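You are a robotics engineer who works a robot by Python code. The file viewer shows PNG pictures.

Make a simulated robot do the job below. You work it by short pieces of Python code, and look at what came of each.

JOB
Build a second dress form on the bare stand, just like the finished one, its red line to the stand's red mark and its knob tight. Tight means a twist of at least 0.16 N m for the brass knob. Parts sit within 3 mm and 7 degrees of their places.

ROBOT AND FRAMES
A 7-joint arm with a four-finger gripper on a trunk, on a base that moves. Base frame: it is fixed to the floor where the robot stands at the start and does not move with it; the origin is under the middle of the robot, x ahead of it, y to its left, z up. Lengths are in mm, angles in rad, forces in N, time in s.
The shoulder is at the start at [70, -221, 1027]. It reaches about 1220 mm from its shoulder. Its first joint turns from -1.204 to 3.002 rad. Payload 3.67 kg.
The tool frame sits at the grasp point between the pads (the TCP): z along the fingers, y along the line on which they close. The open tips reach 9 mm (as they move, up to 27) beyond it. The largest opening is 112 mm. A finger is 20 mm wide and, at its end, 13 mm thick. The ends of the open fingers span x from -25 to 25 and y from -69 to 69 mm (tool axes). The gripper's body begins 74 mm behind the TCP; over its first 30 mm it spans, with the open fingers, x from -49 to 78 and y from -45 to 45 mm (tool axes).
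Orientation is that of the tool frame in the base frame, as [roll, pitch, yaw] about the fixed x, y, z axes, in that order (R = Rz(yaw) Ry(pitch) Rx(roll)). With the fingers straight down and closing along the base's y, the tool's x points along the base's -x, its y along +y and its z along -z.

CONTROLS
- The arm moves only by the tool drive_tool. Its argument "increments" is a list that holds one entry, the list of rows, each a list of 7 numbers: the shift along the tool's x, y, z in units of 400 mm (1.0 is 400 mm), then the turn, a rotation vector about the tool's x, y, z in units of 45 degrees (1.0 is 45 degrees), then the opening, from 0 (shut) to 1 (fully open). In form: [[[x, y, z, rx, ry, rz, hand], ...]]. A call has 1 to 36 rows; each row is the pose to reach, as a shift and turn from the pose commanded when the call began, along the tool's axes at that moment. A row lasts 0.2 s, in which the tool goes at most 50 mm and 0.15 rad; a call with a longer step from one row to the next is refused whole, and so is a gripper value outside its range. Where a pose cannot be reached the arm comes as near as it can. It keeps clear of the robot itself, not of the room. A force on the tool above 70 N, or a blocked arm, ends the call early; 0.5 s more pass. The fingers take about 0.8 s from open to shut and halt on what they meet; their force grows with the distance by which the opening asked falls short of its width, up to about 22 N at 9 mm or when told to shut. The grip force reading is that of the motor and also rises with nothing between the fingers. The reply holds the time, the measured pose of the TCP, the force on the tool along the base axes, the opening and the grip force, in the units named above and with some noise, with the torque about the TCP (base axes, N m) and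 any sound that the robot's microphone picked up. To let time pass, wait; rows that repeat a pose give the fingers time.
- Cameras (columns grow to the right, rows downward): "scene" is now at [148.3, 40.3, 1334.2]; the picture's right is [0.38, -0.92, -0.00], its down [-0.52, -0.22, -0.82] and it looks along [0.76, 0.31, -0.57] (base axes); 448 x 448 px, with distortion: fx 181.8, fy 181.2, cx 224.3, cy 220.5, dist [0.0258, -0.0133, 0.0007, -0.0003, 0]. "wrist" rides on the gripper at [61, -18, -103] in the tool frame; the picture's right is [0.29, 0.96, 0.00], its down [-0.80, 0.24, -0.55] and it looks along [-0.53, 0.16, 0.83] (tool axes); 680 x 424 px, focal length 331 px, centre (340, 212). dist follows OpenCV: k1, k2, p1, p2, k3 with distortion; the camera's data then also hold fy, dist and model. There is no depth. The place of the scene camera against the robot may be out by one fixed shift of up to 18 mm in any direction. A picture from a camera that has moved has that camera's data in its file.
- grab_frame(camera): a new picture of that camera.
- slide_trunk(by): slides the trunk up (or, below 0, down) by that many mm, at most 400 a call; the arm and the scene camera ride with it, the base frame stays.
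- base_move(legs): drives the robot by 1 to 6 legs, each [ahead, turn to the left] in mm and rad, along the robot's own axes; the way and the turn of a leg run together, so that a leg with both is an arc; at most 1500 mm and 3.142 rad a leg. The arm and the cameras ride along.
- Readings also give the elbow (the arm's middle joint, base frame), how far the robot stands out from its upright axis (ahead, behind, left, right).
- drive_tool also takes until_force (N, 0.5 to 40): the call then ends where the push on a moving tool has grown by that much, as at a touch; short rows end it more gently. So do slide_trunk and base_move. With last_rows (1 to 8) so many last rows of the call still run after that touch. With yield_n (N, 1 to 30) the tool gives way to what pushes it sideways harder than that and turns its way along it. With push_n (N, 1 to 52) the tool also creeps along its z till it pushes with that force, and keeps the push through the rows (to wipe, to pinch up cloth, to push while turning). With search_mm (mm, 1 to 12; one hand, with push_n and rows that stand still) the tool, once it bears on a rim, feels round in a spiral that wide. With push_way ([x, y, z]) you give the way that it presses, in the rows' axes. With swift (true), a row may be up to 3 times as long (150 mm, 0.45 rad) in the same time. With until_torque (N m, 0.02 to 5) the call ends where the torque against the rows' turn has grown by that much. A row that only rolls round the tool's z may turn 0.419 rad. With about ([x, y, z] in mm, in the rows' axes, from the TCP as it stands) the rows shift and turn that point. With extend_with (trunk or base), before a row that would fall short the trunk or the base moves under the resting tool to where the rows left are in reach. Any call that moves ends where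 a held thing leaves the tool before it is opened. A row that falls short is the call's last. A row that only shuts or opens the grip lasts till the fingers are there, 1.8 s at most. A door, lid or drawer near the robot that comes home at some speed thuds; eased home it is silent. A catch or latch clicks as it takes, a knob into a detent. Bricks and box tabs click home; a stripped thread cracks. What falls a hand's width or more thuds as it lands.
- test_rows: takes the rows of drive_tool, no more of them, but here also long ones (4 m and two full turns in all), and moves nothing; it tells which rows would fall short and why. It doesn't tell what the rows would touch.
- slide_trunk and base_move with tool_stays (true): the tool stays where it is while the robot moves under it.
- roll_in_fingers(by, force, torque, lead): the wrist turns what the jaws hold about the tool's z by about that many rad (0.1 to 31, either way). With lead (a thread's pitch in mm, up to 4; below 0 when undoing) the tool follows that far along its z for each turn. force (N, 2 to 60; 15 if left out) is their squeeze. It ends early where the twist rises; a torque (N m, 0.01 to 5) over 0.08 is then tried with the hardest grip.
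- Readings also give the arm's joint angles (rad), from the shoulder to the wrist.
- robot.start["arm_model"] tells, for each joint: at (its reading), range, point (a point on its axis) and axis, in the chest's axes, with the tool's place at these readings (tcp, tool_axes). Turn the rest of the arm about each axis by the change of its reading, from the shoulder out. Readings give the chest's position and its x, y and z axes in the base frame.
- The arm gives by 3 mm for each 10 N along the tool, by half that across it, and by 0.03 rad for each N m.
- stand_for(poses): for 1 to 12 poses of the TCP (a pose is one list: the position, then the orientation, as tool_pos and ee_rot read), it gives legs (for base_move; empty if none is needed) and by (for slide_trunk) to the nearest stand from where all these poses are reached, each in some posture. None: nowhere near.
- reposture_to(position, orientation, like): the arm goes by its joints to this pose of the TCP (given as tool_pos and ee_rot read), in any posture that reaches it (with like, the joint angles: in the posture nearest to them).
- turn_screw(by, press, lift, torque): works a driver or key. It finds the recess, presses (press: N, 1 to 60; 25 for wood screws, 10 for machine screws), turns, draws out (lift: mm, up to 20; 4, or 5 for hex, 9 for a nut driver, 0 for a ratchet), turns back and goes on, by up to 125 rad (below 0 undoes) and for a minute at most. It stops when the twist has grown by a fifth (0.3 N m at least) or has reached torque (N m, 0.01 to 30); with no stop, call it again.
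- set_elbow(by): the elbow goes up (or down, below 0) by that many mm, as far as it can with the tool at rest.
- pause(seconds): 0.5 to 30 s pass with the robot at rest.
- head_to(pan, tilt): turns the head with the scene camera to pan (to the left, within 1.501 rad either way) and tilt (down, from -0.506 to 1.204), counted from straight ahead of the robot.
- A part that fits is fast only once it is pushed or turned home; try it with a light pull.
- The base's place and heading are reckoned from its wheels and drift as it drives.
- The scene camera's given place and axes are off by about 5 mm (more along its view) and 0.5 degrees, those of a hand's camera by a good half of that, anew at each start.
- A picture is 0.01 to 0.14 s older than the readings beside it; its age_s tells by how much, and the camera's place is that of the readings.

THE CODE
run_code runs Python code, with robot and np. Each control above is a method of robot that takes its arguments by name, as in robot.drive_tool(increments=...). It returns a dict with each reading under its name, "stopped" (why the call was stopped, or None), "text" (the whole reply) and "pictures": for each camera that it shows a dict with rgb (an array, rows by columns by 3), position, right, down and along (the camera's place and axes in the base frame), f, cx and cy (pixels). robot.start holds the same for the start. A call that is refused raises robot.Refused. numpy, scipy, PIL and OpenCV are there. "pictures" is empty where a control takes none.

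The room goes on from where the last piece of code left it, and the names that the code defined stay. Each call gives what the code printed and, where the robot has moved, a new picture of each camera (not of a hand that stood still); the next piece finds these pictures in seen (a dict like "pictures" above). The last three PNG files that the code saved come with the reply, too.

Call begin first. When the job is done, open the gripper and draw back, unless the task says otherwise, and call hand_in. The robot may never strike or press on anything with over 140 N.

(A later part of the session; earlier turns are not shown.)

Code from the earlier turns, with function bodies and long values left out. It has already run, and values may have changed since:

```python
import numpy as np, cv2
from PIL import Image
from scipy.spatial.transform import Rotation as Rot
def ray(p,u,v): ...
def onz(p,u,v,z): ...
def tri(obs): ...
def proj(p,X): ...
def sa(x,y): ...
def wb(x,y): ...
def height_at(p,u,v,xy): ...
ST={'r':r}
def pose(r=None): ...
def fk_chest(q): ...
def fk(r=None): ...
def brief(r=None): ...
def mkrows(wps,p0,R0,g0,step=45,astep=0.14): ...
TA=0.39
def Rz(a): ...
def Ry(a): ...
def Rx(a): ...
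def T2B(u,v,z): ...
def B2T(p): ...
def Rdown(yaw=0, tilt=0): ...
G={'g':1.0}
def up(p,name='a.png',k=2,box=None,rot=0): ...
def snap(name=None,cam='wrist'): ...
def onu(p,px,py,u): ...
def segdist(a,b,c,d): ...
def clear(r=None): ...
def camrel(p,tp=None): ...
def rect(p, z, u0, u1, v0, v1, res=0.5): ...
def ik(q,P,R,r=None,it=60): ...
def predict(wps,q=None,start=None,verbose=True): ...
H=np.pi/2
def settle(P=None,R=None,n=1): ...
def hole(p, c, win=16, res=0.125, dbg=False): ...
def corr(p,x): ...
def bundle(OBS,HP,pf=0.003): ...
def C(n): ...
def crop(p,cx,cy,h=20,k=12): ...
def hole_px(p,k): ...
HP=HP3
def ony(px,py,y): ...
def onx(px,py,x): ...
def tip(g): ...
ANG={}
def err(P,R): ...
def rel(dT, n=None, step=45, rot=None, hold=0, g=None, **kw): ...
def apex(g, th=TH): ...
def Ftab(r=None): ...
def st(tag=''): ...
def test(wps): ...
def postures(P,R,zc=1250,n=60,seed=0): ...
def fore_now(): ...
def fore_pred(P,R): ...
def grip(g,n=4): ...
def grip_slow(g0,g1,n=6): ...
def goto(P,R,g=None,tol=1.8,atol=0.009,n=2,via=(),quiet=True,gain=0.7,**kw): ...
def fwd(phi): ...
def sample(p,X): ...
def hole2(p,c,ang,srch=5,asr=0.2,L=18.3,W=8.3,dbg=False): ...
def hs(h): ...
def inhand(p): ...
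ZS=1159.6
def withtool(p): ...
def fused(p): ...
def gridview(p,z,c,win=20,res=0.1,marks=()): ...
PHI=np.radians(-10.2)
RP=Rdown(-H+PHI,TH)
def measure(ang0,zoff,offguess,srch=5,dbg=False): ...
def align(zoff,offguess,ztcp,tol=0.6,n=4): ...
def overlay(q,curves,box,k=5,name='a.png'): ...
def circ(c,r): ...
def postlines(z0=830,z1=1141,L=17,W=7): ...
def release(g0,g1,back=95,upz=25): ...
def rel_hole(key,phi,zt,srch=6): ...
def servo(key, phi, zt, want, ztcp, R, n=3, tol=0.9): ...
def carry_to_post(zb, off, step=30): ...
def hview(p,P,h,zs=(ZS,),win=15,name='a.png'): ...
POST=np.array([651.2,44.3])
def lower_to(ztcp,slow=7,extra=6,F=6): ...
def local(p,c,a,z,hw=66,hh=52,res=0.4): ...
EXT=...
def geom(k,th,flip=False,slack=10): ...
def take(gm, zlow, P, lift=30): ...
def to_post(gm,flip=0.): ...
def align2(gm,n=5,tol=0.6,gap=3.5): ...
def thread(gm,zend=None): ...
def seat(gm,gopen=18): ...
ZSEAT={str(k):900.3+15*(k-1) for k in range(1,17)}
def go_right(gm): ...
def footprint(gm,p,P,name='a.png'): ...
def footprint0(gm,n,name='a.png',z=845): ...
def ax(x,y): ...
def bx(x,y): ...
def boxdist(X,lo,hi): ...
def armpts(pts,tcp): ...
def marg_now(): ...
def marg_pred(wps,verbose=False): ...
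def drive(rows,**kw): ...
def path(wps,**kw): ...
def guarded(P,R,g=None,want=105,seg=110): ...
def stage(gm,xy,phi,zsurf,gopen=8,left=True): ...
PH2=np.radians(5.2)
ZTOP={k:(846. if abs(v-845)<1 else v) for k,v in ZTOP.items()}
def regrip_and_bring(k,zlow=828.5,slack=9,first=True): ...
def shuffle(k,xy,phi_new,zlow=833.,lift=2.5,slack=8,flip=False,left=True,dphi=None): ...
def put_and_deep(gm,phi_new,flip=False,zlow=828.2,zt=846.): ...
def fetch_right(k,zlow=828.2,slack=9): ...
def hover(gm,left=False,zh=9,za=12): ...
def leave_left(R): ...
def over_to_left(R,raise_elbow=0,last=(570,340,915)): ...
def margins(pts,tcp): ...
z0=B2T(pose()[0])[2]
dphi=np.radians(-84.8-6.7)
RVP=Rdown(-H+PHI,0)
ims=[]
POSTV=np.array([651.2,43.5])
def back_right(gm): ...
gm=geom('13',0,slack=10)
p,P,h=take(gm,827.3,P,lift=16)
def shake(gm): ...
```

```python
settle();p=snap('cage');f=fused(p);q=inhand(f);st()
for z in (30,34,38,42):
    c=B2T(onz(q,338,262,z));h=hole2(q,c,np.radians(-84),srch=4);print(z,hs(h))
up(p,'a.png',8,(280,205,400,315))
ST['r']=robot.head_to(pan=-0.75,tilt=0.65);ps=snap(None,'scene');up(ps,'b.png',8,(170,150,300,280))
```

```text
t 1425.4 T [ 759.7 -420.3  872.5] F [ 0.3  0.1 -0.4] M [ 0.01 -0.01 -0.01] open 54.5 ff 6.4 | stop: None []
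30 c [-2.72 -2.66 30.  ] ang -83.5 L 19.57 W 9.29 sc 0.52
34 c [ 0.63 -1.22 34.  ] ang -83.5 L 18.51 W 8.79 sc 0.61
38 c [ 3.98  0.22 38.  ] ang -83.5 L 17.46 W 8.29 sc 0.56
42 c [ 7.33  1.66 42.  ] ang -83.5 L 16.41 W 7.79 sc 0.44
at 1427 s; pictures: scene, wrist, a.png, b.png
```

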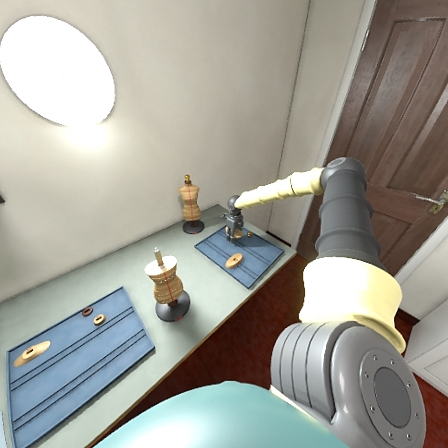

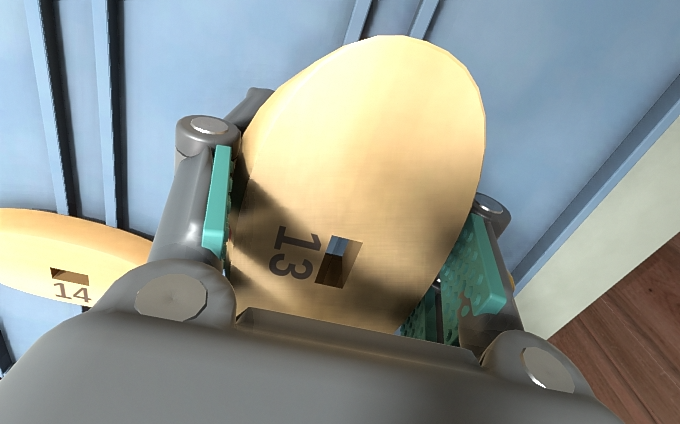

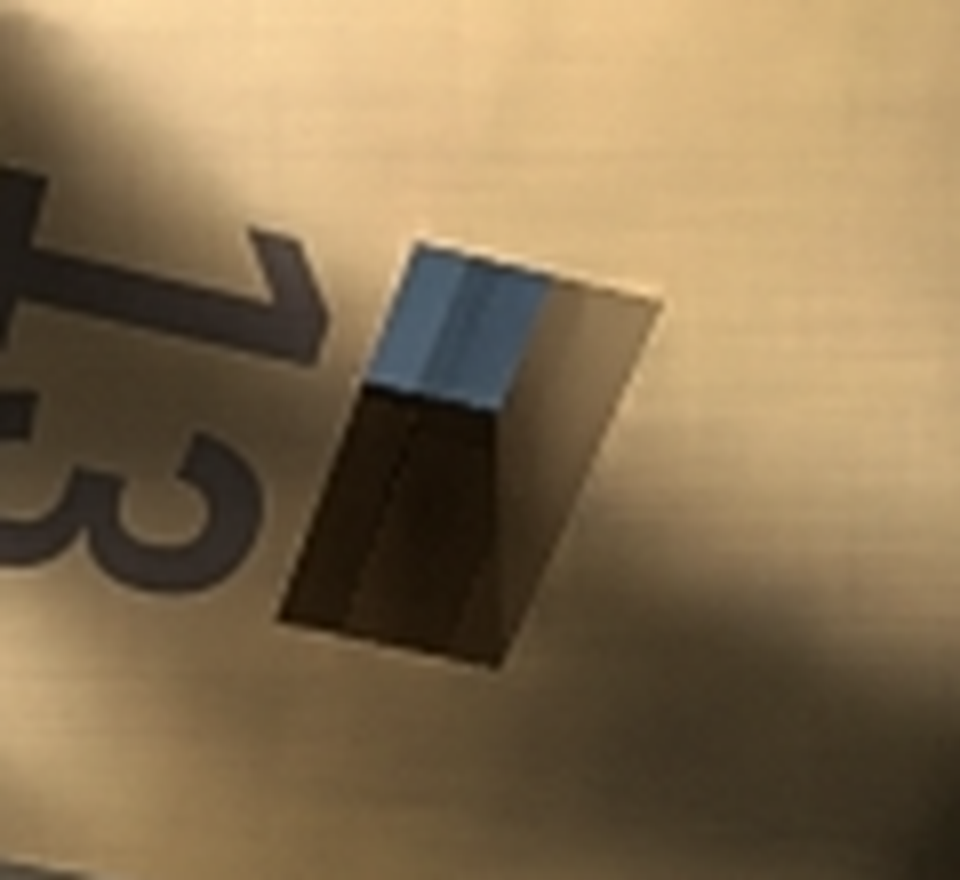

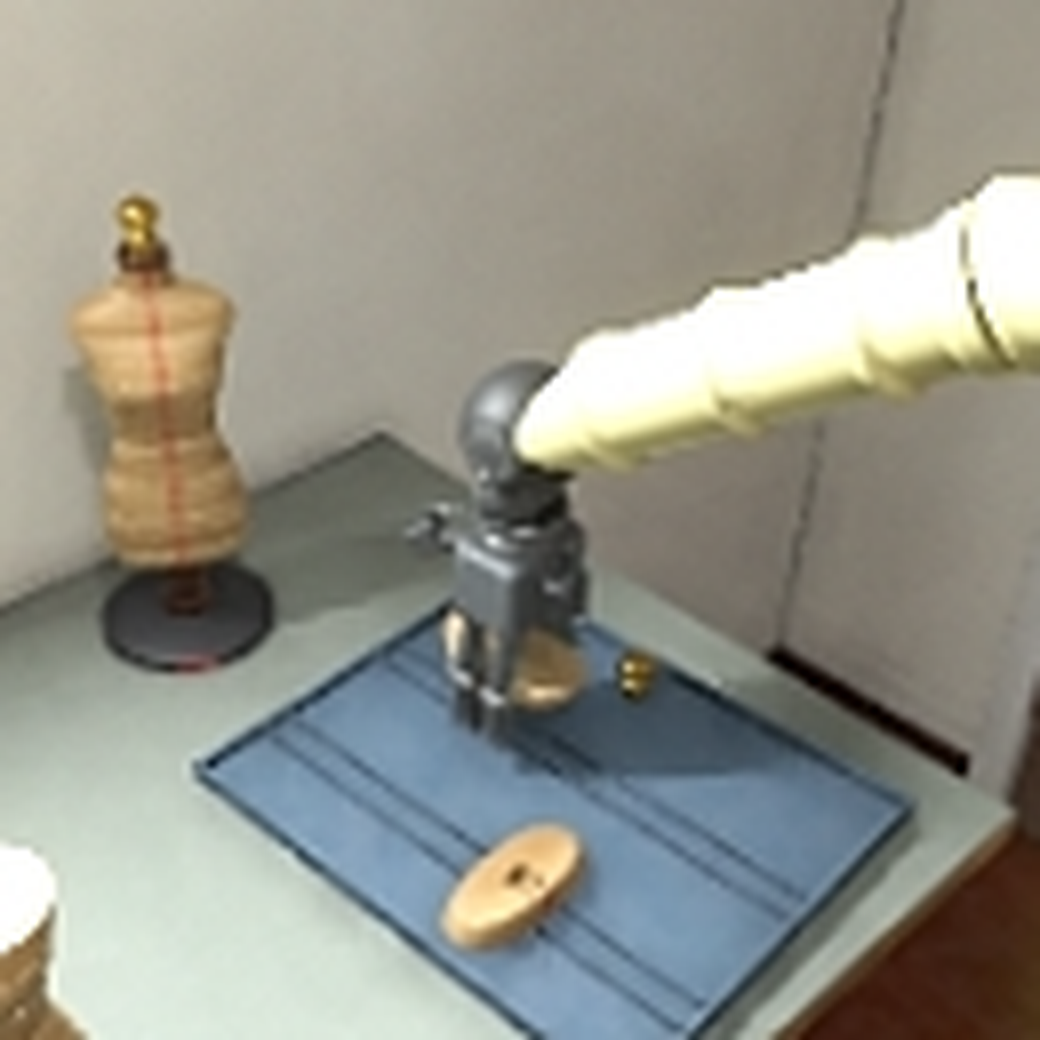

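```python
def zz(x,y): return (280+(x+.5)/8-.5,205+(y+.5)/8-.5)
h=hole2(q,np.array([0.9,-1.1,34.4]),np.radians(-83.5),srch=2);print(hs(h))
cs=[B2T(onz(q,*zz(*c),34.4)) for c in [(415,240),(665,300),(500,668),(277,620)]];print(np.array(cs))
E=B2T(onz(q,*zz(498,412),19.4));d=E-cs[2];a=h['ang'];print('bottom corner shift fwd %.2f back %.2f'%(d@fwd(a),d@fwd(a-H)))
ST['r']=robot.head_to(pan=-0.3,tilt=0.6)
```

```text
c [ 0.97 -1.07 34.4 ] ang -83.5 L 18.41 W 8.74 sc 0.61
[[ 9.67  4.34 34.4 ]
 [10.69 -4.38 34.4 ]
 [-7.6  -6.41 34.4 ]
 [-8.58  2.14 34.4 ]]
bottom corner shift fwd -0.47 back 0.21
at 1428 s; pictures: scene, wrist
```

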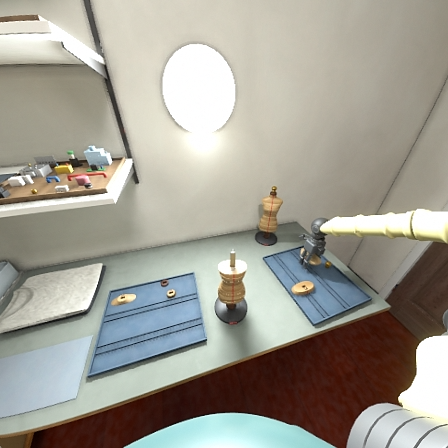

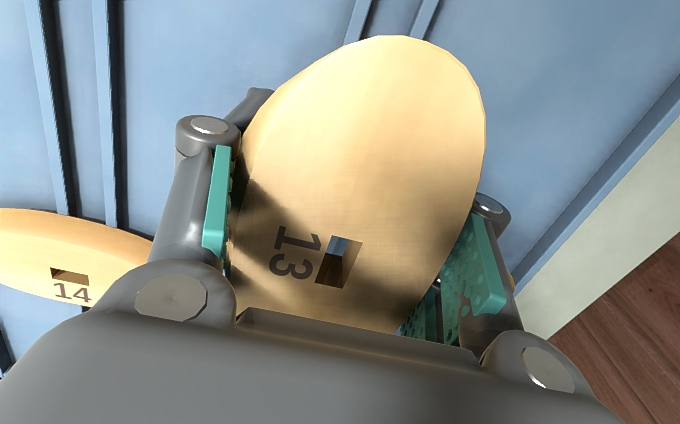

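```python
def to_post_v(gm,flip=0.,step=25):
    f=fused(snap());R=f['tool'][1];h=gm['h']
    dphi=gm.get('dphi',(PHI+flip-h['ang']+np.pi)%(2*np.pi)-np.pi)
    gm['Rp']=Rz(dphi)@gm['Rpick'];gm['ct']=gm['Rpick'].T@T2B(*h['c']);gm['zb']=-gm['zoff']+gm.get('thick',15)
    off=B2T(gm['Rp']@gm['ct']);P=B2T(pose()[0]);zc=ZS+max(gm['zb'],28)+12
    if P[1]<0:
        path([(T2B(P[0],P[1],P[2]+25),R),(T2B(640,-135,930),gm['Rp'])],step=step)
        path([(T2B(640,-135,zc+5),gm['Rp']),(T2B(*(POSTV-off[:2]),zc),gm['Rp'])],step=step)
    else: path([(T2B(*(POSTV-off[:2]),zc),gm['Rp'])],step=step)
    return align_v(gm)
def align_v(gm,n=4,tol=0.7,gap=3.5):
    for i in range(n+1):
        settle();p=snap();f=fused(p);P,R=f['tool'];P=B2T(P);off=B2T(R@gm['ct'])
        h=hole2(inhand(f),off,PHI,srch=2,asr=0.08);dv=h['c']-off
        print('  in-hand change',dv.round(1),hs(h),'open',ST['r']['opening'])
        if not np.linalg.norm(dv)<1.3: raise RuntimeError('moved in the hand')
        e=np.r_[P[:2]+off[:2]-POSTV,P[2]-(ZS+gm['zb']+gap)];a=Rz(-TA)@Rot.from_matrix(R@gm['Rp'].T).as_rotvec()
        ef=e[:2]@fwd(PHI)[:2];el=e[:2]@fwd(PHI-H)[:2]
        if (abs(el)<tol and abs(ef)<1.5*tol and abs(e[2])<2 and np.linalg.norm(a)<0.014) or i==n:
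            print('  aligned',i,e.round(1),(a*1000).round());h['c']=off;return p,P,h
        k=1 if np.linalg.norm(e)>3 else 0.65
        rel(-k*e,rot=-0.6*a,step=8,hold=1)
gm['h']=h;gm['h']['c']=h['c']-0.3*fwd(h['ang']);gm['zoff']=34.4;gm['Rpick']=f['tool'][1]
p,P,h=to_post_v(gm)
```

```text
in-hand change [0.1 0.3 0. ] c [ 1.34  0.53 34.4 ] ang -10.2 L 18.42 W 8.65 sc 0.68 open 54.5
  in-hand change [0.  0.3 0. ] c [ 1.29  0.54 34.4 ] ang -9.9 L 18.43 W 8.72 sc 0.53 open 54.5
  aligned 1 [ 0.2 -0.7  0.3] [3. 0. 5.]
at 1439 s; pictures: scene, wrist
```

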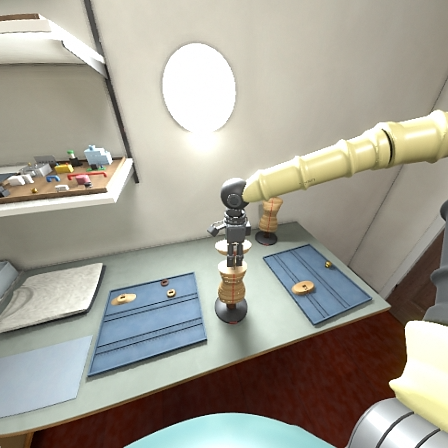

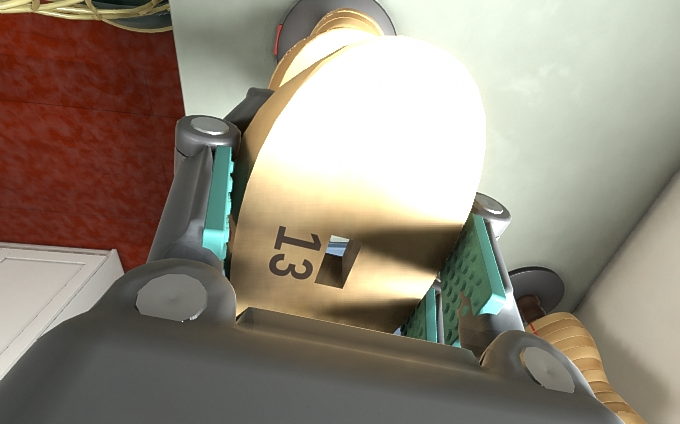

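```python
rel((0,0.4,0))
ok=thread(gm,zend=1129);print(ok);st()
```

```text
threaded t 1447.1 T [ 649.8   42.6 1110.5] F [ 0.5 -0.  -0.8] M [-0.01  0.    0.02] open 54.5 ff 5.3 | stop: None []
True
 t 1447.1 T [ 649.8   42.6 1110.5] F [ 0.5 -0.  -0.8] M [-0.01  0.    0.02] open 54.5 ff 5.3 | stop: None []
at 1447 s; pictures: scene, wrist
```

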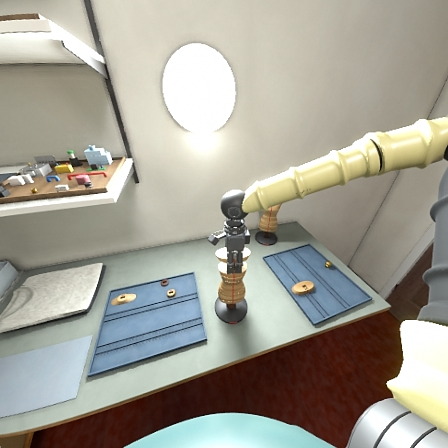

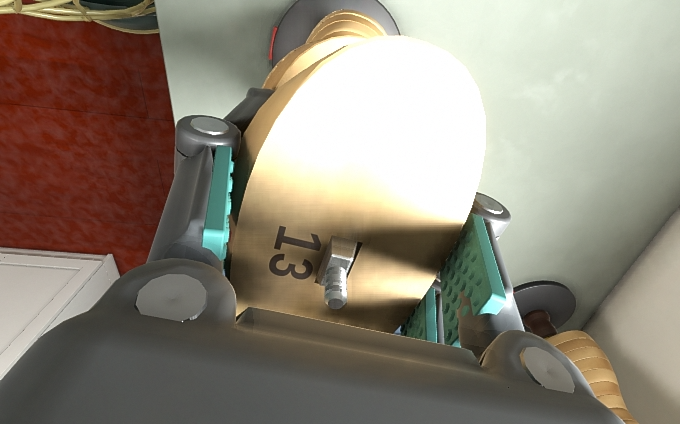

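```python
rel((0,0,-2))
try: grip_slow(54,76,14)
except RuntimeError as e: print(e)
brief();grip(88,3);p=snap();up(p,'a.png',1)
rel((0,0,90),n=6);G['top']=1095
goto(T2B(630,-75,1170),RP,via=[(T2B(645,-20,1215),Rdown(-H+PHI,0.4))],n=0,step=25);settle();p=snap('done13')
```

```text
t 1451.2 pos [585.0, 286.7, 1109.5] rot [3.133, -0.005, 1.786] F [0.1, -0.2, 0.7] M [0.01, 0.02, -0.01] open 75.5 ff 0.0 
  q [2.375, 0.798, 0.719, 2.241, 1.887, 1.094, -0.234] elbow [539.5, -146.6, 1537.5] chest [-18.1, 236.5, 1282.7] stopped None
   ['mean force: [-0.1, -0.17, -0.95]', "joints allow a turn about the tool's z of: [4.014, -2.793]", 'stops so far: 2, the hardest at 111 N']
at 1457 s; pictures: scene, wrist, a.png
```

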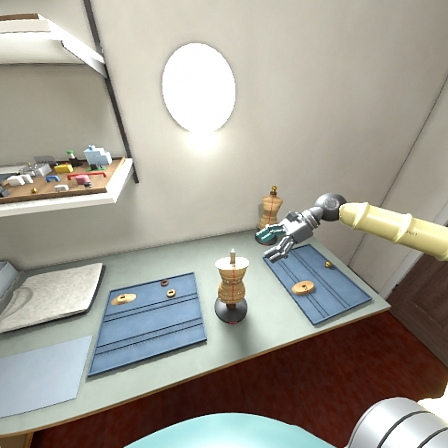

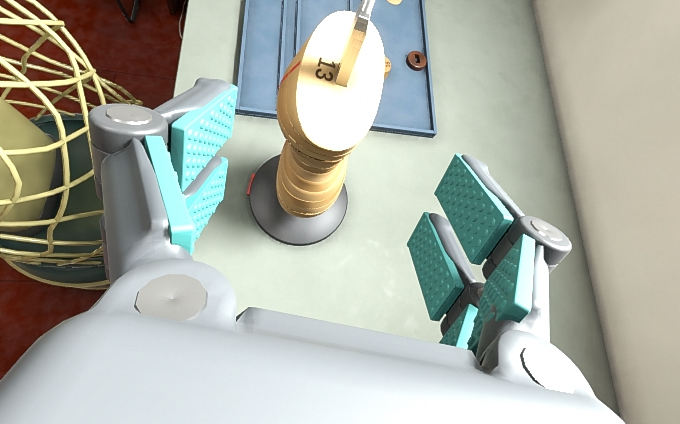

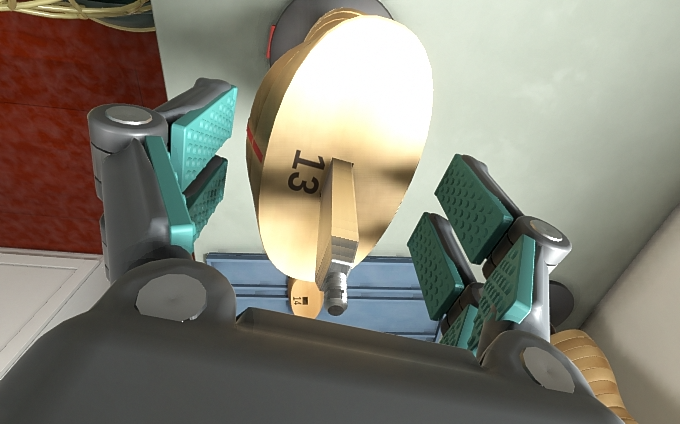

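```python
gm=geom('14',0,slack=10)
path([(T2B(640,-200,1100),Rdown(-H,0.4)),(T2B(640,-310,940),gm['R'],gm['g']/112)],step=40)
settle();p=snap('s14');f=fused(p);h=hole2(f,np.r_[HP['14'][:2],846],PH2,srch=10,asr=0.3);print(hs(h))
HP['14']=h['c'].copy();ANG['14']=h['ang'];ZTOP['14']=846.
gm=geom('14',0,slack=10);p,P,h=hover(gm)
Image.fromarray(rect(f,831,560,730,-400,-220,0.3)).save('a.png')
```

```text
c [ 642.75 -312.98  846.  ] ang 5.1 L 18.51 W 8.63 sc 0.98
  servo e [-0.3  0.4 25.2] [-1. -3. -2.] c [ 642.78 -313.67  846.  ] ang 5.0 L 18.58 W 8.70 sc 0.92
  servo e [ 0.  -0.7 -0.9] [ 0. -0. -1.] c [ 643.19 -312.97  846.  ] ang 5.1 L 18.51 W 8.70 sc 0.90
  margins [606. 418. 231. 264.]
at 1463 s; pictures: scene, wrist, a.png
```

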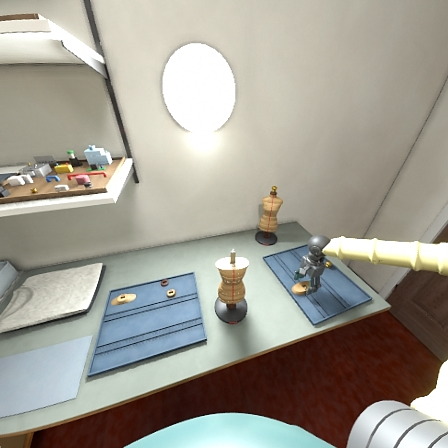

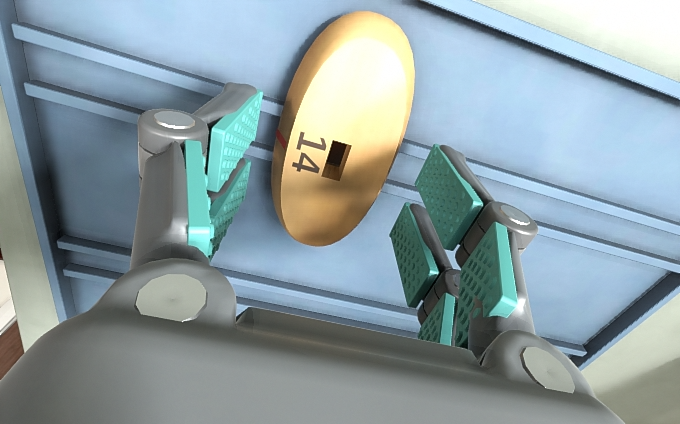

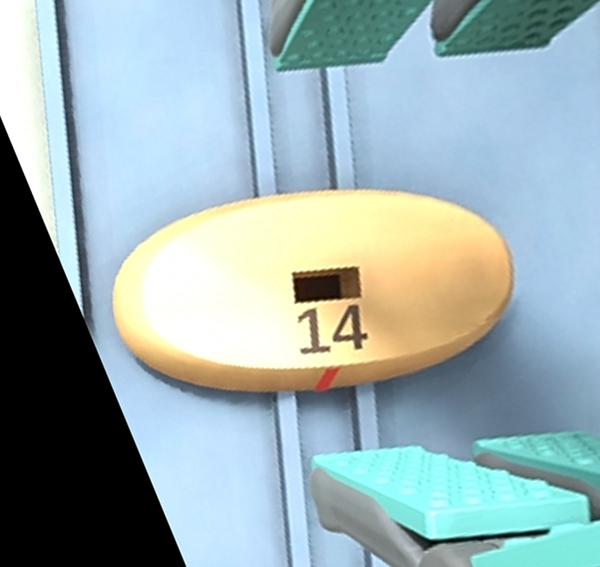

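```python
grip(66,3)
z=831-gm['dz'];d=P[2]-z
rel((0,0,-d),n=int(np.ceil(d/0.9)),until_force=2.0);st('at depth');print(z)
rel((0,0,0.9))
grip_slow(66,56,6);st('shut');z0=B2T(pose()[0])[2]
rel((0,0,2.5),n=3);p,P,h=measure(gm['phi'],846-z0,gm['want']);st();print(hs(h))
rel((0,0,0),rot=(0,0,-H),n=18,hold=1);st()
p,P,h=measure(gm['phi']-H,846-z0,(0,0));print(hs(h),P+h['c'])
```

```text
at depth t 1469.9 T [ 643.6 -313.2  858.6] F [ 0.4  0.3 -0.1] M [-0.04 -0.01 -0.03] open 65.3 ff 0.1 | stop: stopped in row 26: the force on the tool changed by as much as was asked; the commanded pose now lies on the row's line, as far along as the tool got []
855.8435189971296
shut t 1472.4 T [ 642.5 -313.1  859.2] F [-0.2 -0.3  0.7] M [-0.01  0.05  0.01] open 57.8 ff 3.4 | stop: None []
t 1473.6 pos [713.5, -47.1, 861.7] rot [3.141, -0.002, 2.049] F [-0.4, 0.2, -0.6] M [-0.05, 0.0, 0.01] open 56.1 ff 0.2 
  q [2.162, 1.424, 0.499, 1.955, 1.463, 1.091, -1.119] elbow [432.5, -364.3, 1308.2] chest [-18.0, 236.1, 1282.7] stopped stopped in row 3: the held thing left the tool; the commanded pose is now the measured one
   ["joints allow a turn about the tool's z of: [4.014, -1.745]", 'stops so far: 2, the hardest at 111 N', 'stopped in row 3: the held thing left the tool; the commanded pose is now the measured one']
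Traceback (most recent call last):
  File "code127", line 7, in <module>
    rel((0,0,2.5),n=3);p,P,h=measure(gm['phi'],846-z0,gm['want']);st();print(hs(h))
    ~~~^^^^^^^^^^^^^^^
  File "code32", line 22, in rel
    return drive(rows+[rows[-1]]*hold,**kw)
  File "code72", line 31, in drive
    brief();raise RuntimeError(r['stopped'])
            ^^^^^^^^^^^^^^^^^^^^^^^^^^^^^^^^
RuntimeError: stopped in row 3: the held thing left the tool; the commanded pose is now the measured one
at 1474 s; pictures: scene, wrist
```

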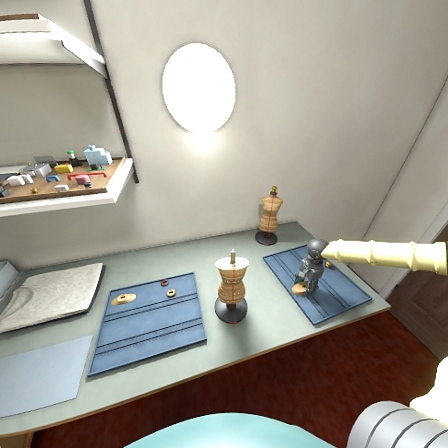

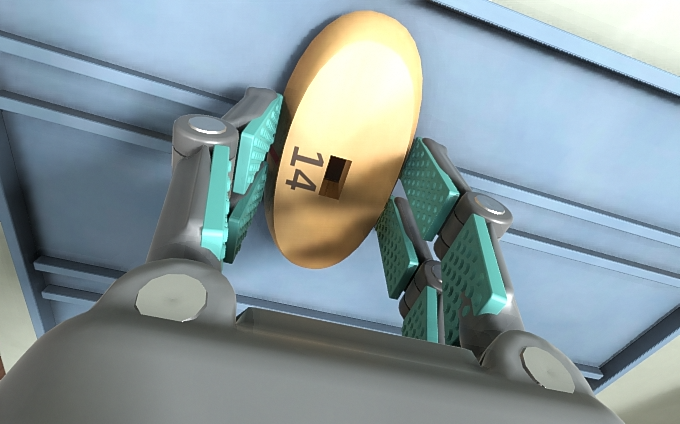

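```python
rel((0,0,-1.6),hold=1);st()
def loose(rows_fn):
    try: rows_fn()
    except RuntimeError as e:
        if 'left the tool' not in str(e): raise
        print('(loose hold lost, as expected)')
a0=Rot.from_matrix(pose()[1]@gm['R'].T).as_rotvec()[2]
for i in range(3):
    rem=-H-Rot.from_matrix(pose()[1]@gm['R'].T).as_rotvec()[2]
    if abs(rem)<0.03: break
    loose(lambda:rel((0,0,0),rot=(0,0,rem),n=max(2,int(abs(rem)/0.08)),hold=1))
st();grip_slow(56,72,3);rel((0,0,12),n=3)
p,P,h=rel_hole('14',gm['phi']-H,846.);print(hs(h))
```

```text
t 1474.1 T [ 643.1 -313.1  859.7] F [ 0.2 -0.6  2.1] M [ 0.01  0.01 -0.04] open 56.5 ff 1.1 | stop: None []
 t 1478.3 T [ 642.8 -313.3  861.6] F [1.5 0.4 1.6] M [0.04 0.02 0.02] open 56.7 ff 1.8 | stop: None []
c [ 642.21 -313.82  846.  ] ang -83.6 L 18.65 W 8.76 sc 1.00
at 1481 s; pictures: scene, wrist
```

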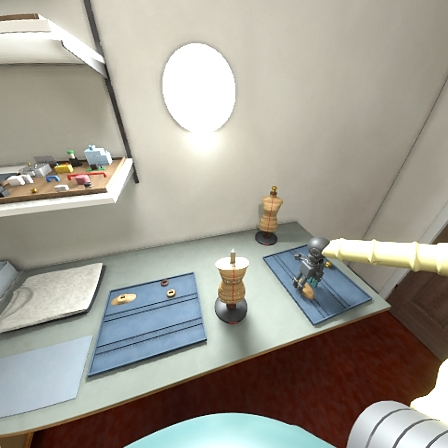

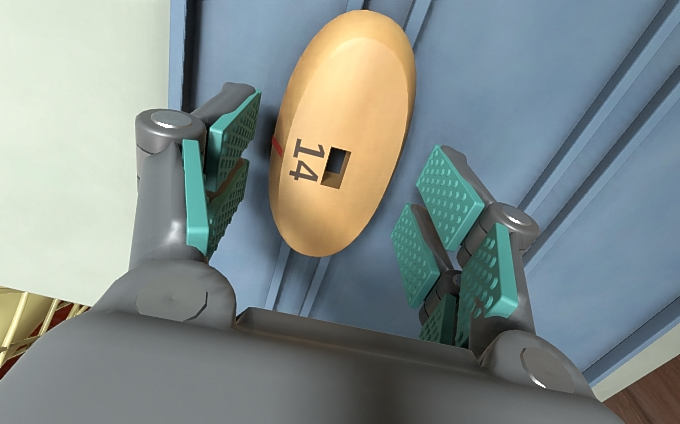

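```python
HP['14']=h['c'].copy();ANG['14']=h['ang']
gm=geom('14',0,slack=9)
p,P,h=servo('14',gm['phi'],846.,gm['want'],868,gm['R'])
def take_light(gm,P,short=4.0,zfloor=826.6):
    grip(gm['w']+6,3)
    z=zfloor-2-gm['dz'];d=P[2]-z
    rel((0,0,-d),n=int(np.ceil(d/0.9)),until_force=2.0);st('floor');rel((0,0,0.9))
    p,P,h=rel_hole(gm['k'],gm['phi'],ZTOP[gm['k']]);print('  hole-tcp',(h['c']-P).round(1),'want',gm['want'].round(1),hs(h))
    gm['zoff']=ZTOP[gm['k']]-(P[2]+B2T(pose()[0])[2])/2;gm['Rpick']=fused(p)['tool'][1]
    grip_slow(gm['w']+6,gm['w']-short,6);st('shut')
def chk(gm,tag=''):
    p,P,h=measure(gm['phi'],gm['zoff'],gm['want']);r=ST['r'];print('  ',tag,'t',r['t'],'z %.1f'%P[2],'open',r['opening'],'ff',r['finger_force'],'Fz %.1f'%Ftab()[2],hs(h));return p,P,h
take_light(gm,P)
rel((0,0,9),n=5);p,P,h=chk(gm,'lifted');gm['h']=h
for i in range(3):
    rel((-25,2,3),step=25);rel((25,-2,0),step=25);rel((0,0,10));rel((0,0,-13));ST['r']=robot.pause(seconds=2);chk(gm,'test')
```

```text
servo e [-0.7 -0.4  3.2] [  1.  -1. -22.] c [ 642.28 -313.81  846.  ] ang -83.6 L 18.61 W 8.75 sc 0.99
  servo e [0.2 0.1 0.2] [ 3. -2. -8.] c [ 642.61 -312.36  846.  ] ang -83.6 L 18.62 W 8.75 sc 1.01
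floor t 1488.8 T [ 644.2 -313.2  850.2] F [-0.4  0.1  0.4] M [-0.04  0.03 -0.03] open 66.7 ff 0.2 | stop: stopped in row 21: the force on the tool changed by as much as was asked; the commanded pose now lies on the row's line, as far along as the tool got []
  hole-tcp [-0.4 -0.1 -4.8] want [ 0.  -0.2  0. ] c [ 642.69 -312.83  846.  ] ang -83.7 L 18.60 W 8.75 sc 0.96
shut t 1491.9 T [ 642.3 -312.8  851. ] F [ 0.2 -0.6  1.4] M [-0.04  0.01  0.03] open 59.3 ff 6.0 | stop: None []
   lifted t 1493.7 z 859.9 open 59.3 ff 5.4 Fz -0.4 c [-0.11  0.11 -5.19] ang -84.2 L 18.53 W 8.72 sc 0.97
   test t 1499.8 z 860.0 open 59.3 ff 5.5 Fz -0.9 c [-0.12  0.11 -5.19] ang -84.1 L 18.53 W 8.73 sc 0.96
   test t 1505.2 z 859.5 open 59.3 ff 5.4 Fz 0.1 c [-0.12  0.11 -5.19] ang -84.2 L 18.53 W 8.73 sc 0.96
   test t 1511.2 z 859.8 open 59.3 ff 5.3 Fz -0.2 c [-0.13  0.1  -5.19] ang -84.1 L 18.52 W 8.73 sc 0.97
at 1511 s; pictures: scene, wrist
```

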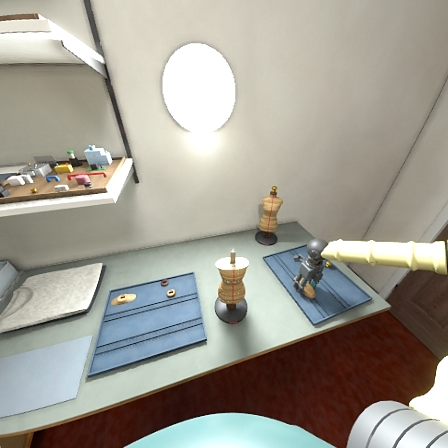

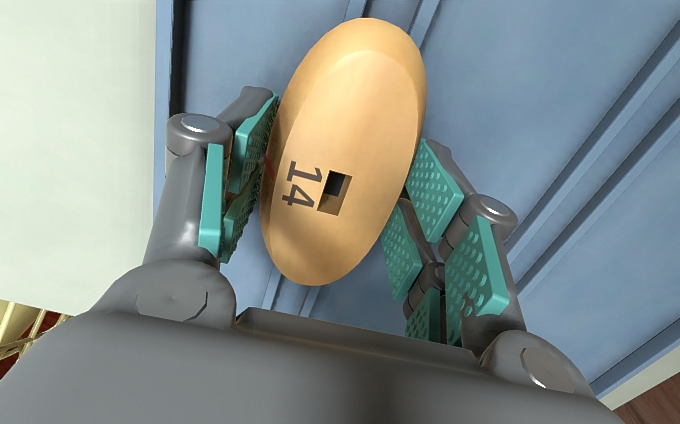

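```python
p,P,h=to_post_v(gm,step=20)
ok=thread(gm);print(ok);st()
```

```text
in-hand change [-0.1  0.1  0. ] c [-0.18  0.05 -5.19] ang -9.0 L 18.81 W 8.81 sc 0.60 open 59.3
  in-hand change [-0.1  0.   0. ] c [-0.21 -0.07 -5.19] ang -9.7 L 18.56 W 8.81 sc 0.62 open 59.3
  in-hand change [-0.1 -0.   0. ] c [-0.23 -0.1  -5.19] ang -9.5 L 18.51 W 8.85 sc 0.61 open 59.3
  aligned 2 [-0.  -0.3 -0.5] [-0. -1. -3.]
threaded t 1530.5 T [ 651.9   43.3 1151.9] F [ 0.2 -0.9 -1.5] M [ 0.04 -0.01 -0.04] open 59.3 ff 5.4 | stop: None []
True
 t 1530.5 T [ 651.9   43.3 1151.9] F [ 0.2 -0.9 -1.5] M [ 0.04 -0.01 -0.04] open 59.3 ff 5.4 | stop: None []
at 1531 s; pictures: scene, wrist
```

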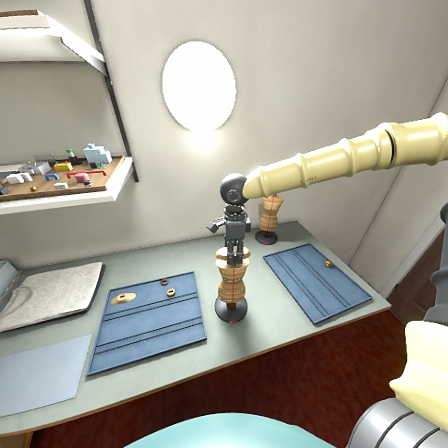

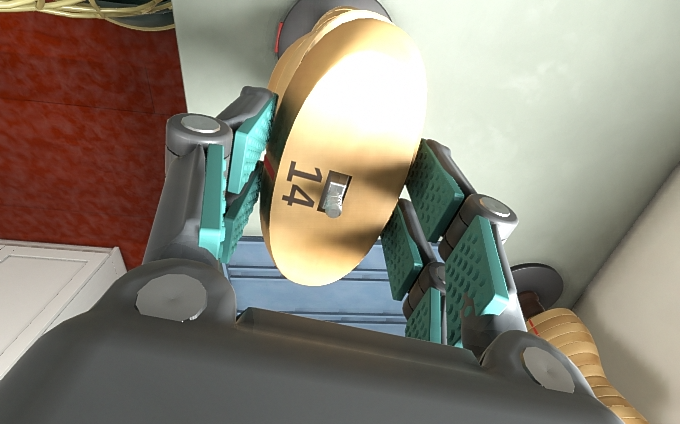

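```python
ok=lower_to(ZSEAT['14']+gm['zb'],slow=11,extra=3);print(ok,B2T(pose()[0])[2]-gm['zb'])
grip_slow(58,84,5);st();p=snap('done14');up(p,'a.png',1)
rel((0,0,100),n=6);G['top']=1110
R15=Rdown(-H,0)
path([(T2B(560,120,1275),R15)],step=30)
over_to_left(R15,0,(580,370,905));clear()
marg_pred([(T2B(720,420,885),R15),(T2B(813,499,880),R15),(T2B(813,499,852),R15)],True)
```

```text
down t 1534.8 T [ 651.4   42.5 1119.3] F [0.  0.1 1.4] M [-0.02 -0.03  0.  ] open 59.3 ff 5.4 | stop: stopped in row 12: the force on the tool changed by as much as was asked; the commanded pose now lies on the row's line, as far along as the tool got []
True 1099.1088224294317
 t 1536.5 T [ 651.1   42.7 1119.5] F [-0.1  0.   0.2] M [-0.03 -0.01 -0.01] open 84.3 ff 0.1 | stop: None []
  guarded -> [ 557.  287. 1102.] [115. 503. 543. 214.]
  guarded -> [580. 370. 905.] [108. 445. 507. 174.]
  T: tcp [579.71 369.77 905.1 ] elbow [ 620.21   62.11 1494.17] wrist [ 581.02  371.12 1127.14] post dist upper 307 fore 228 hand 334
   to [720. 420. 885.] shelf,wall,form,post [ 63. 340. 455. 142.] q [ 1.9  -0.03  0.83  1.67  1.92  0.83 -0.11] elbow [ 647.   63. 1421.] e 0.000
   to [813. 499. 880.] shelf,wall,form,post [ 43. 247. 455. 127.] q [ 1.77 -0.14  0.9   1.29  2.02  0.98 -0.32] elbow [ 652.  122. 1354.] e 0.000
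   to [813. 499. 852.] shelf,wall,form,post [ 57. 247. 465. 113.] q [ 1.73 -0.15  0.88  1.26  2.01  0.96 -0.32] elbow [ 653.  128. 1335.] e 0.000
at 1547 s; pictures: scene, wrist, a.png
```

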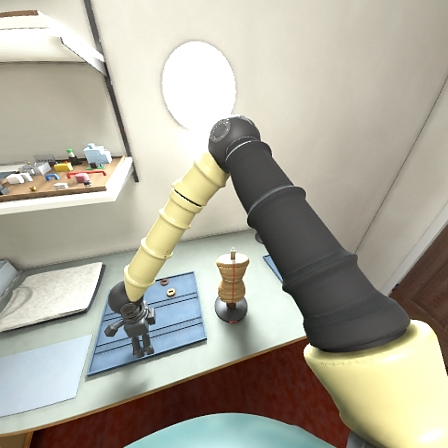

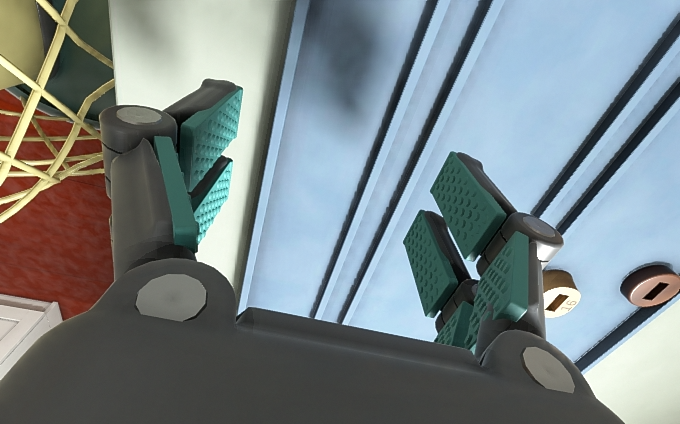

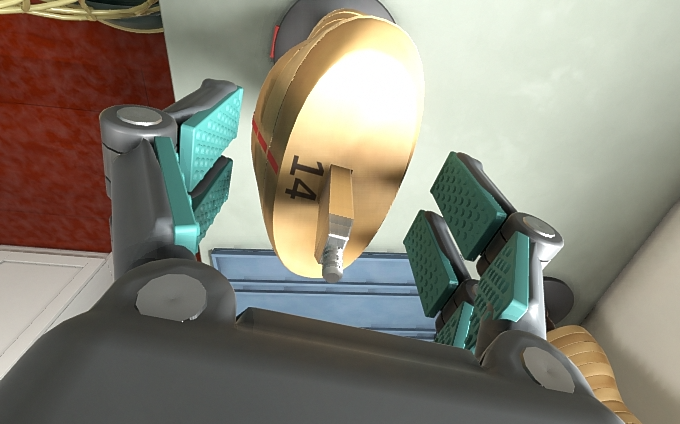

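```python
ST['r']=robot.set_elbow(by=-22)
gm=geom('15',0,flip=True,slack=12);print(gm['want'],np.degrees(gm['phi']));ZTOP['15']=839.
marg_pred([(T2B(720,420,885),R15),(T2B(813,499,880),R15),(T2B(813,499,852),R15)],True)
guarded(T2B(720,420,885),gm['R'],g=gm['g'])
p,P,h=hover(gm,left=True,za=6)
Image.fromarray(rect(fused(p),824,750,880,430,570,0.2)).save('a.png')
```

```text
[1.4  0.01 0.  ] 180.6
   to [720. 420. 885.] shelf,wall,form,post [ 68. 340. 444. 134.] q [ 1.88 -0.01  0.86  1.67  1.89  0.86 -0.09] elbow [ 651.   55. 1412.] e 0.000
   to [813. 499. 880.] shelf,wall,form,post [ 48. 247. 444. 120.] q [ 1.75 -0.12  0.92  1.29  1.99  1.   -0.31] elbow [ 654.  117. 1348.] e 0.000
   to [813. 499. 852.] shelf,wall,form,post [ 63. 247. 459. 106.] q [ 1.71 -0.14  0.9   1.26  1.97  0.98 -0.32] elbow [ 655.  123. 1329.] e 0.000
  guarded -> [719. 422. 884.] [ 69. 341. 440. 131.]
  guarded -> [814. 498. 879.] [ 51. 245. 457. 115.]
  servo e [ 1.6 -2.   5.1] [ 0.  1. -1.] c [813.74 500.71 839.  ] ang 181.2 L 18.44 W 8.62 sc 0.96
  servo e [ 0.1 -0.3 -0.8] [-0.  1. -1.] c [813.57 499.58 839.  ] ang 181.1 L 18.34 W 8.53 sc 0.90
  margins [ 53. 248. 458. 114.]
at 1554 s; pictures: scene, wrist, a.png
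```

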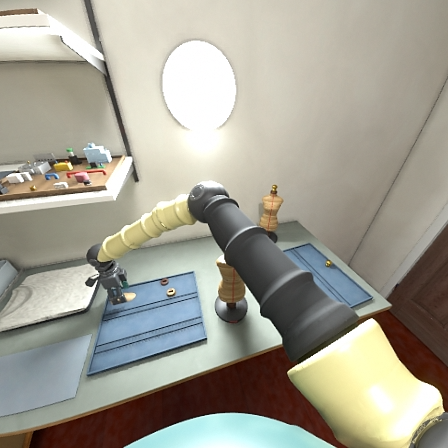

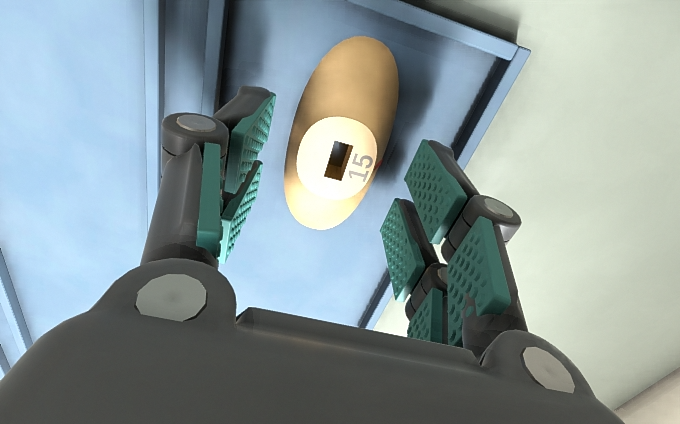

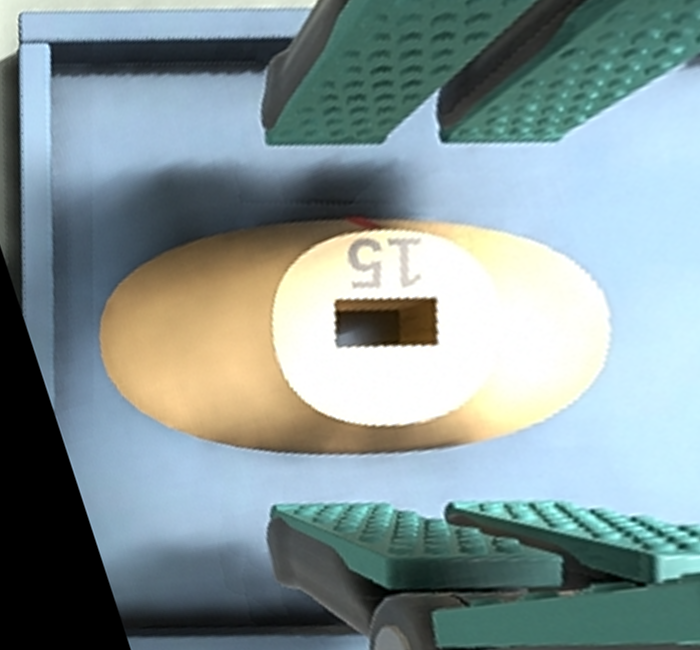

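```python
EXT['15']=(24.2,22.8);gm=geom('15',0,flip=True,slack=8)
p,P,h=servo('15',gm['phi'],839.,gm['want'],872,gm['R'])
grip(54,3)
d=P[2]-(823.5-gm['dz'])
rel((0,0,-d),n=min(36,int(np.ceil(d/0.8))),until_force=3.0);st('floor')
p,P,h=rel_hole('15',gm['phi'],839.);print((h['c']-P).round(1));gm['zoff']=839-(P[2]+B2T(pose()[0])[2])/2;gm['Rpick']=fused(p)['tool'][1]
grip_slow(54,41,6);st('shut');chk(gm,'shut')
loose(lambda:rel((0,0,3),n=4));chk(gm,'lift3')
```

```text
servo e [-0.6 -0.3  1.4] [-0.  1. -1.] c [813.56 499.63 839.  ] ang 181.1 L 18.40 W 8.59 sc 1.01
floor t 1561.6 T [810.7 498.7 852.1] F [ 1.1 -0.1  1.9] M [ 0.01 -0.05  0.01] open 54.0 ff 0.5 | stop: None []
[  3.2   0.4 -13.2]
shut t 1564.6 T [810.9 498.8 854. ] F [0.3 0.1 3.3] M [-0.03 -0.01  0.  ] open 45.9 ff 10.6 | stop: None []
   shut t 1565.2 z 853.1 open 45.9 ff 11.0 Fz 3.4 c [  0.77   1.16 -13.09] ang 180.7 L 18.33 W 8.56 sc 0.98
   lift3 t 1566.8 z 853.9 open 44.5 ff 7.3 Fz 2.6 c [  0.49   2.16 -13.09] ang 180.6 L 18.05 W 8.44 sc 1.02
at 1567 s; pictures: scene, wrist
```

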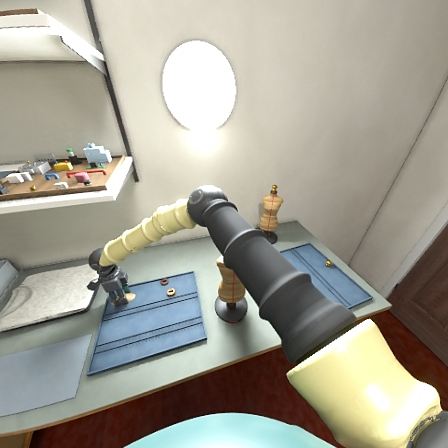

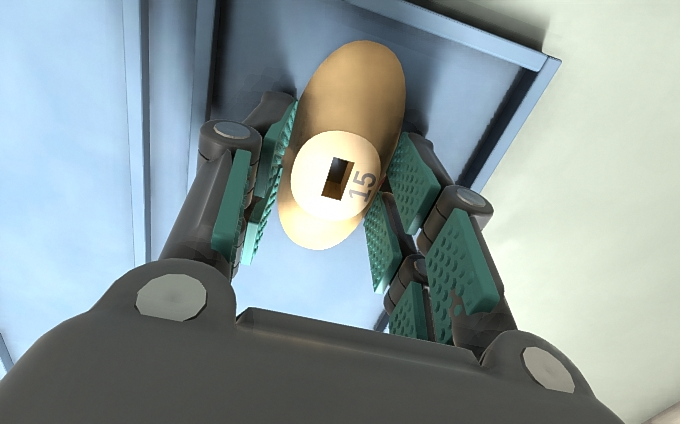

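```python
for i in range(5):
    rel((0,0,-1.6),n=3,hold=2);r=ST['r'];print('z %.1f'%B2T(pose()[0])[2],'open',r['opening'],'ff',r['finger_force'],'F',Ftab().round(1))
    if Ftab()[2]>18: break
chk(gm,'pressed')
```

```text
z 854.1 open 44.5 ff 6.8 F [0.  0.4 4.9]
z 854.1 open 44.5 ff 6.6 F [-0.5 -0.3  9.9]
z 853.9 open 44.5 ff 7.8 F [-2.4 -3.2 11.8]
z 853.6 open 44.6 ff 8.2 F [-1.4 -1.3 12.8]
z 854.4 open 45.5 ff 8.4 F [-1.  -0.8 14.7]
   pressed t 1572.8 z 853.9 open 45.5 ff 8.2 Fz 14.8 c [  0.61   1.5  -13.09] ang 180.5 L 18.21 W 8.51 sc 1.03
at 1573 s; pictures: scene, wrist
```

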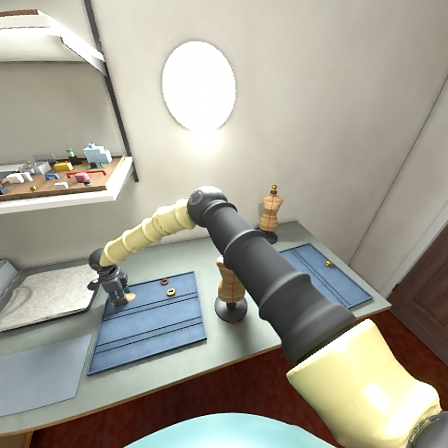

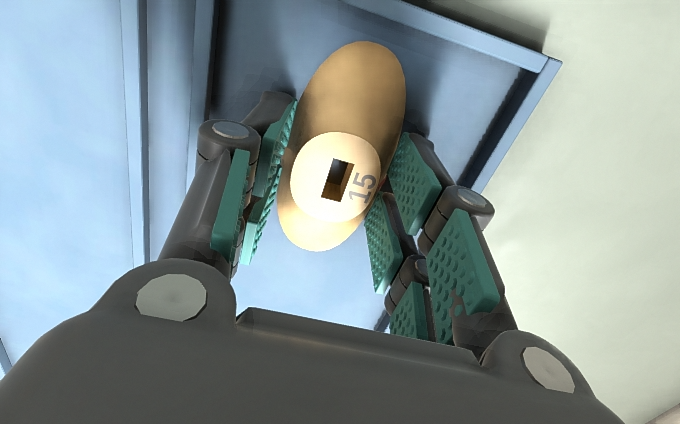

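```python
grip_slow(46,50,3);settle();st('open on floor')
if Ftab()[2]<12: rel((0,0,-1.5),n=2,hold=2);st()
grip_slow(50,40,6);settle();st('shut');chk(gm,'shut')
for i in range(4):
    loose(lambda:rel((0,0,2.2),n=3,hold=1));chk(gm,'up')
```

```text
open on floor t 1575.3 T [811.  498.8 854.4] F [ 0.1 -0.3  0.2] M [-0.01  0.    0.01] open 49.7 ff 0.1 | stop: None []
 t 1576.2 T [810.2 500.2 852.4] F [-1.6 -1.6 17.5] M [-0.06  0.15  0.  ] open 50.8 ff 1.6 | stop: None []
shut t 1578.7 T [810.6 500.3 852.9] F [-2.9 -2.  17.3] M [-0.1   0.12  0.06] open 45.7 ff 12.9 | stop: None []
   shut t 1579.2 z 852.8 open 45.7 ff 12.8 Fz 17.6 c [  0.77   1.3  -13.09] ang 181.0 L 18.32 W 8.56 sc 1.00
   up t 1580.6 z 852.8 open 45.7 ff 13.1 Fz 10.8 c [  0.78   1.3  -13.09] ang 180.9 L 18.35 W 8.58 sc 1.03
   up t 1582.0 z 852.8 open 45.7 ff 12.4 Fz 6.5 c [  0.76   1.31 -13.09] ang 180.9 L 18.35 W 8.59 sc 1.04
   up t 1583.4 z 852.9 open 45.6 ff 12.5 Fz 3.6 c [  0.75   1.38 -13.09] ang 180.7 L 18.30 W 8.55 sc 0.99
   up t 1584.8 z 853.2 open 45.5 ff 11.7 Fz 0.7 c [  0.66   1.59 -13.09] ang 180.8 L 18.21 W 8.49 sc 0.97
at 1585 s; pictures: scene, wrist
```

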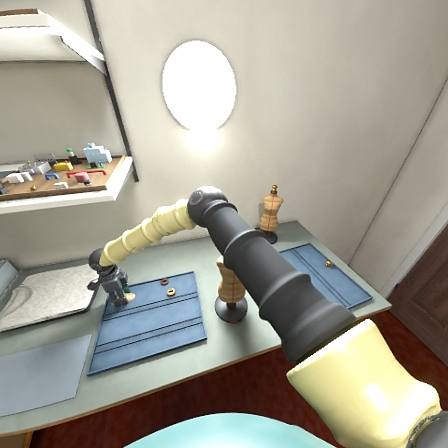

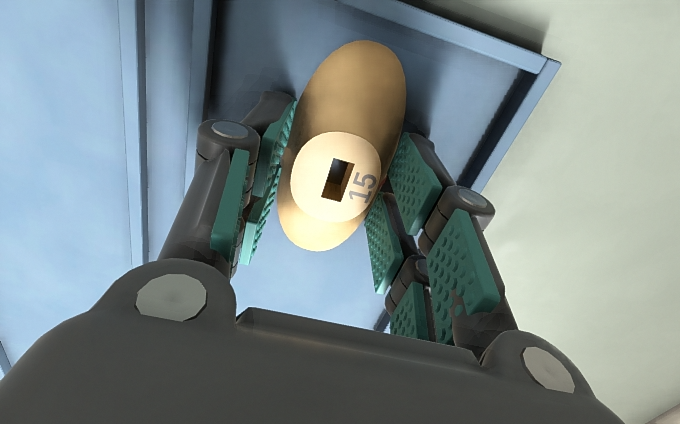

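```python
for i in range(3):
    loose(lambda:rel((0,0,1.5),n=3,hold=1));chk(gm,'up')
```

```text
up t 1586.2 z 854.8 open 44.7 ff 9.2 Fz 0.6 c [  0.44   2.36 -13.09] ang 180.7 L 18.04 W 8.43 sc 1.02
   up t 1587.6 z 856.7 open 42.8 ff 6.0 Fz 0.6 c [  0.12   3.35 -13.09] ang 180.5 L 17.72 W 8.27 sc 0.97
   up t 1589.0 z 858.0 open 41.8 ff 4.7 Fz 0.3 c [ -0.01   3.78 -13.09] ang 180.5 L 17.59 W 8.23 sc 0.99
at 1589 s; pictures: scene, wrist
```

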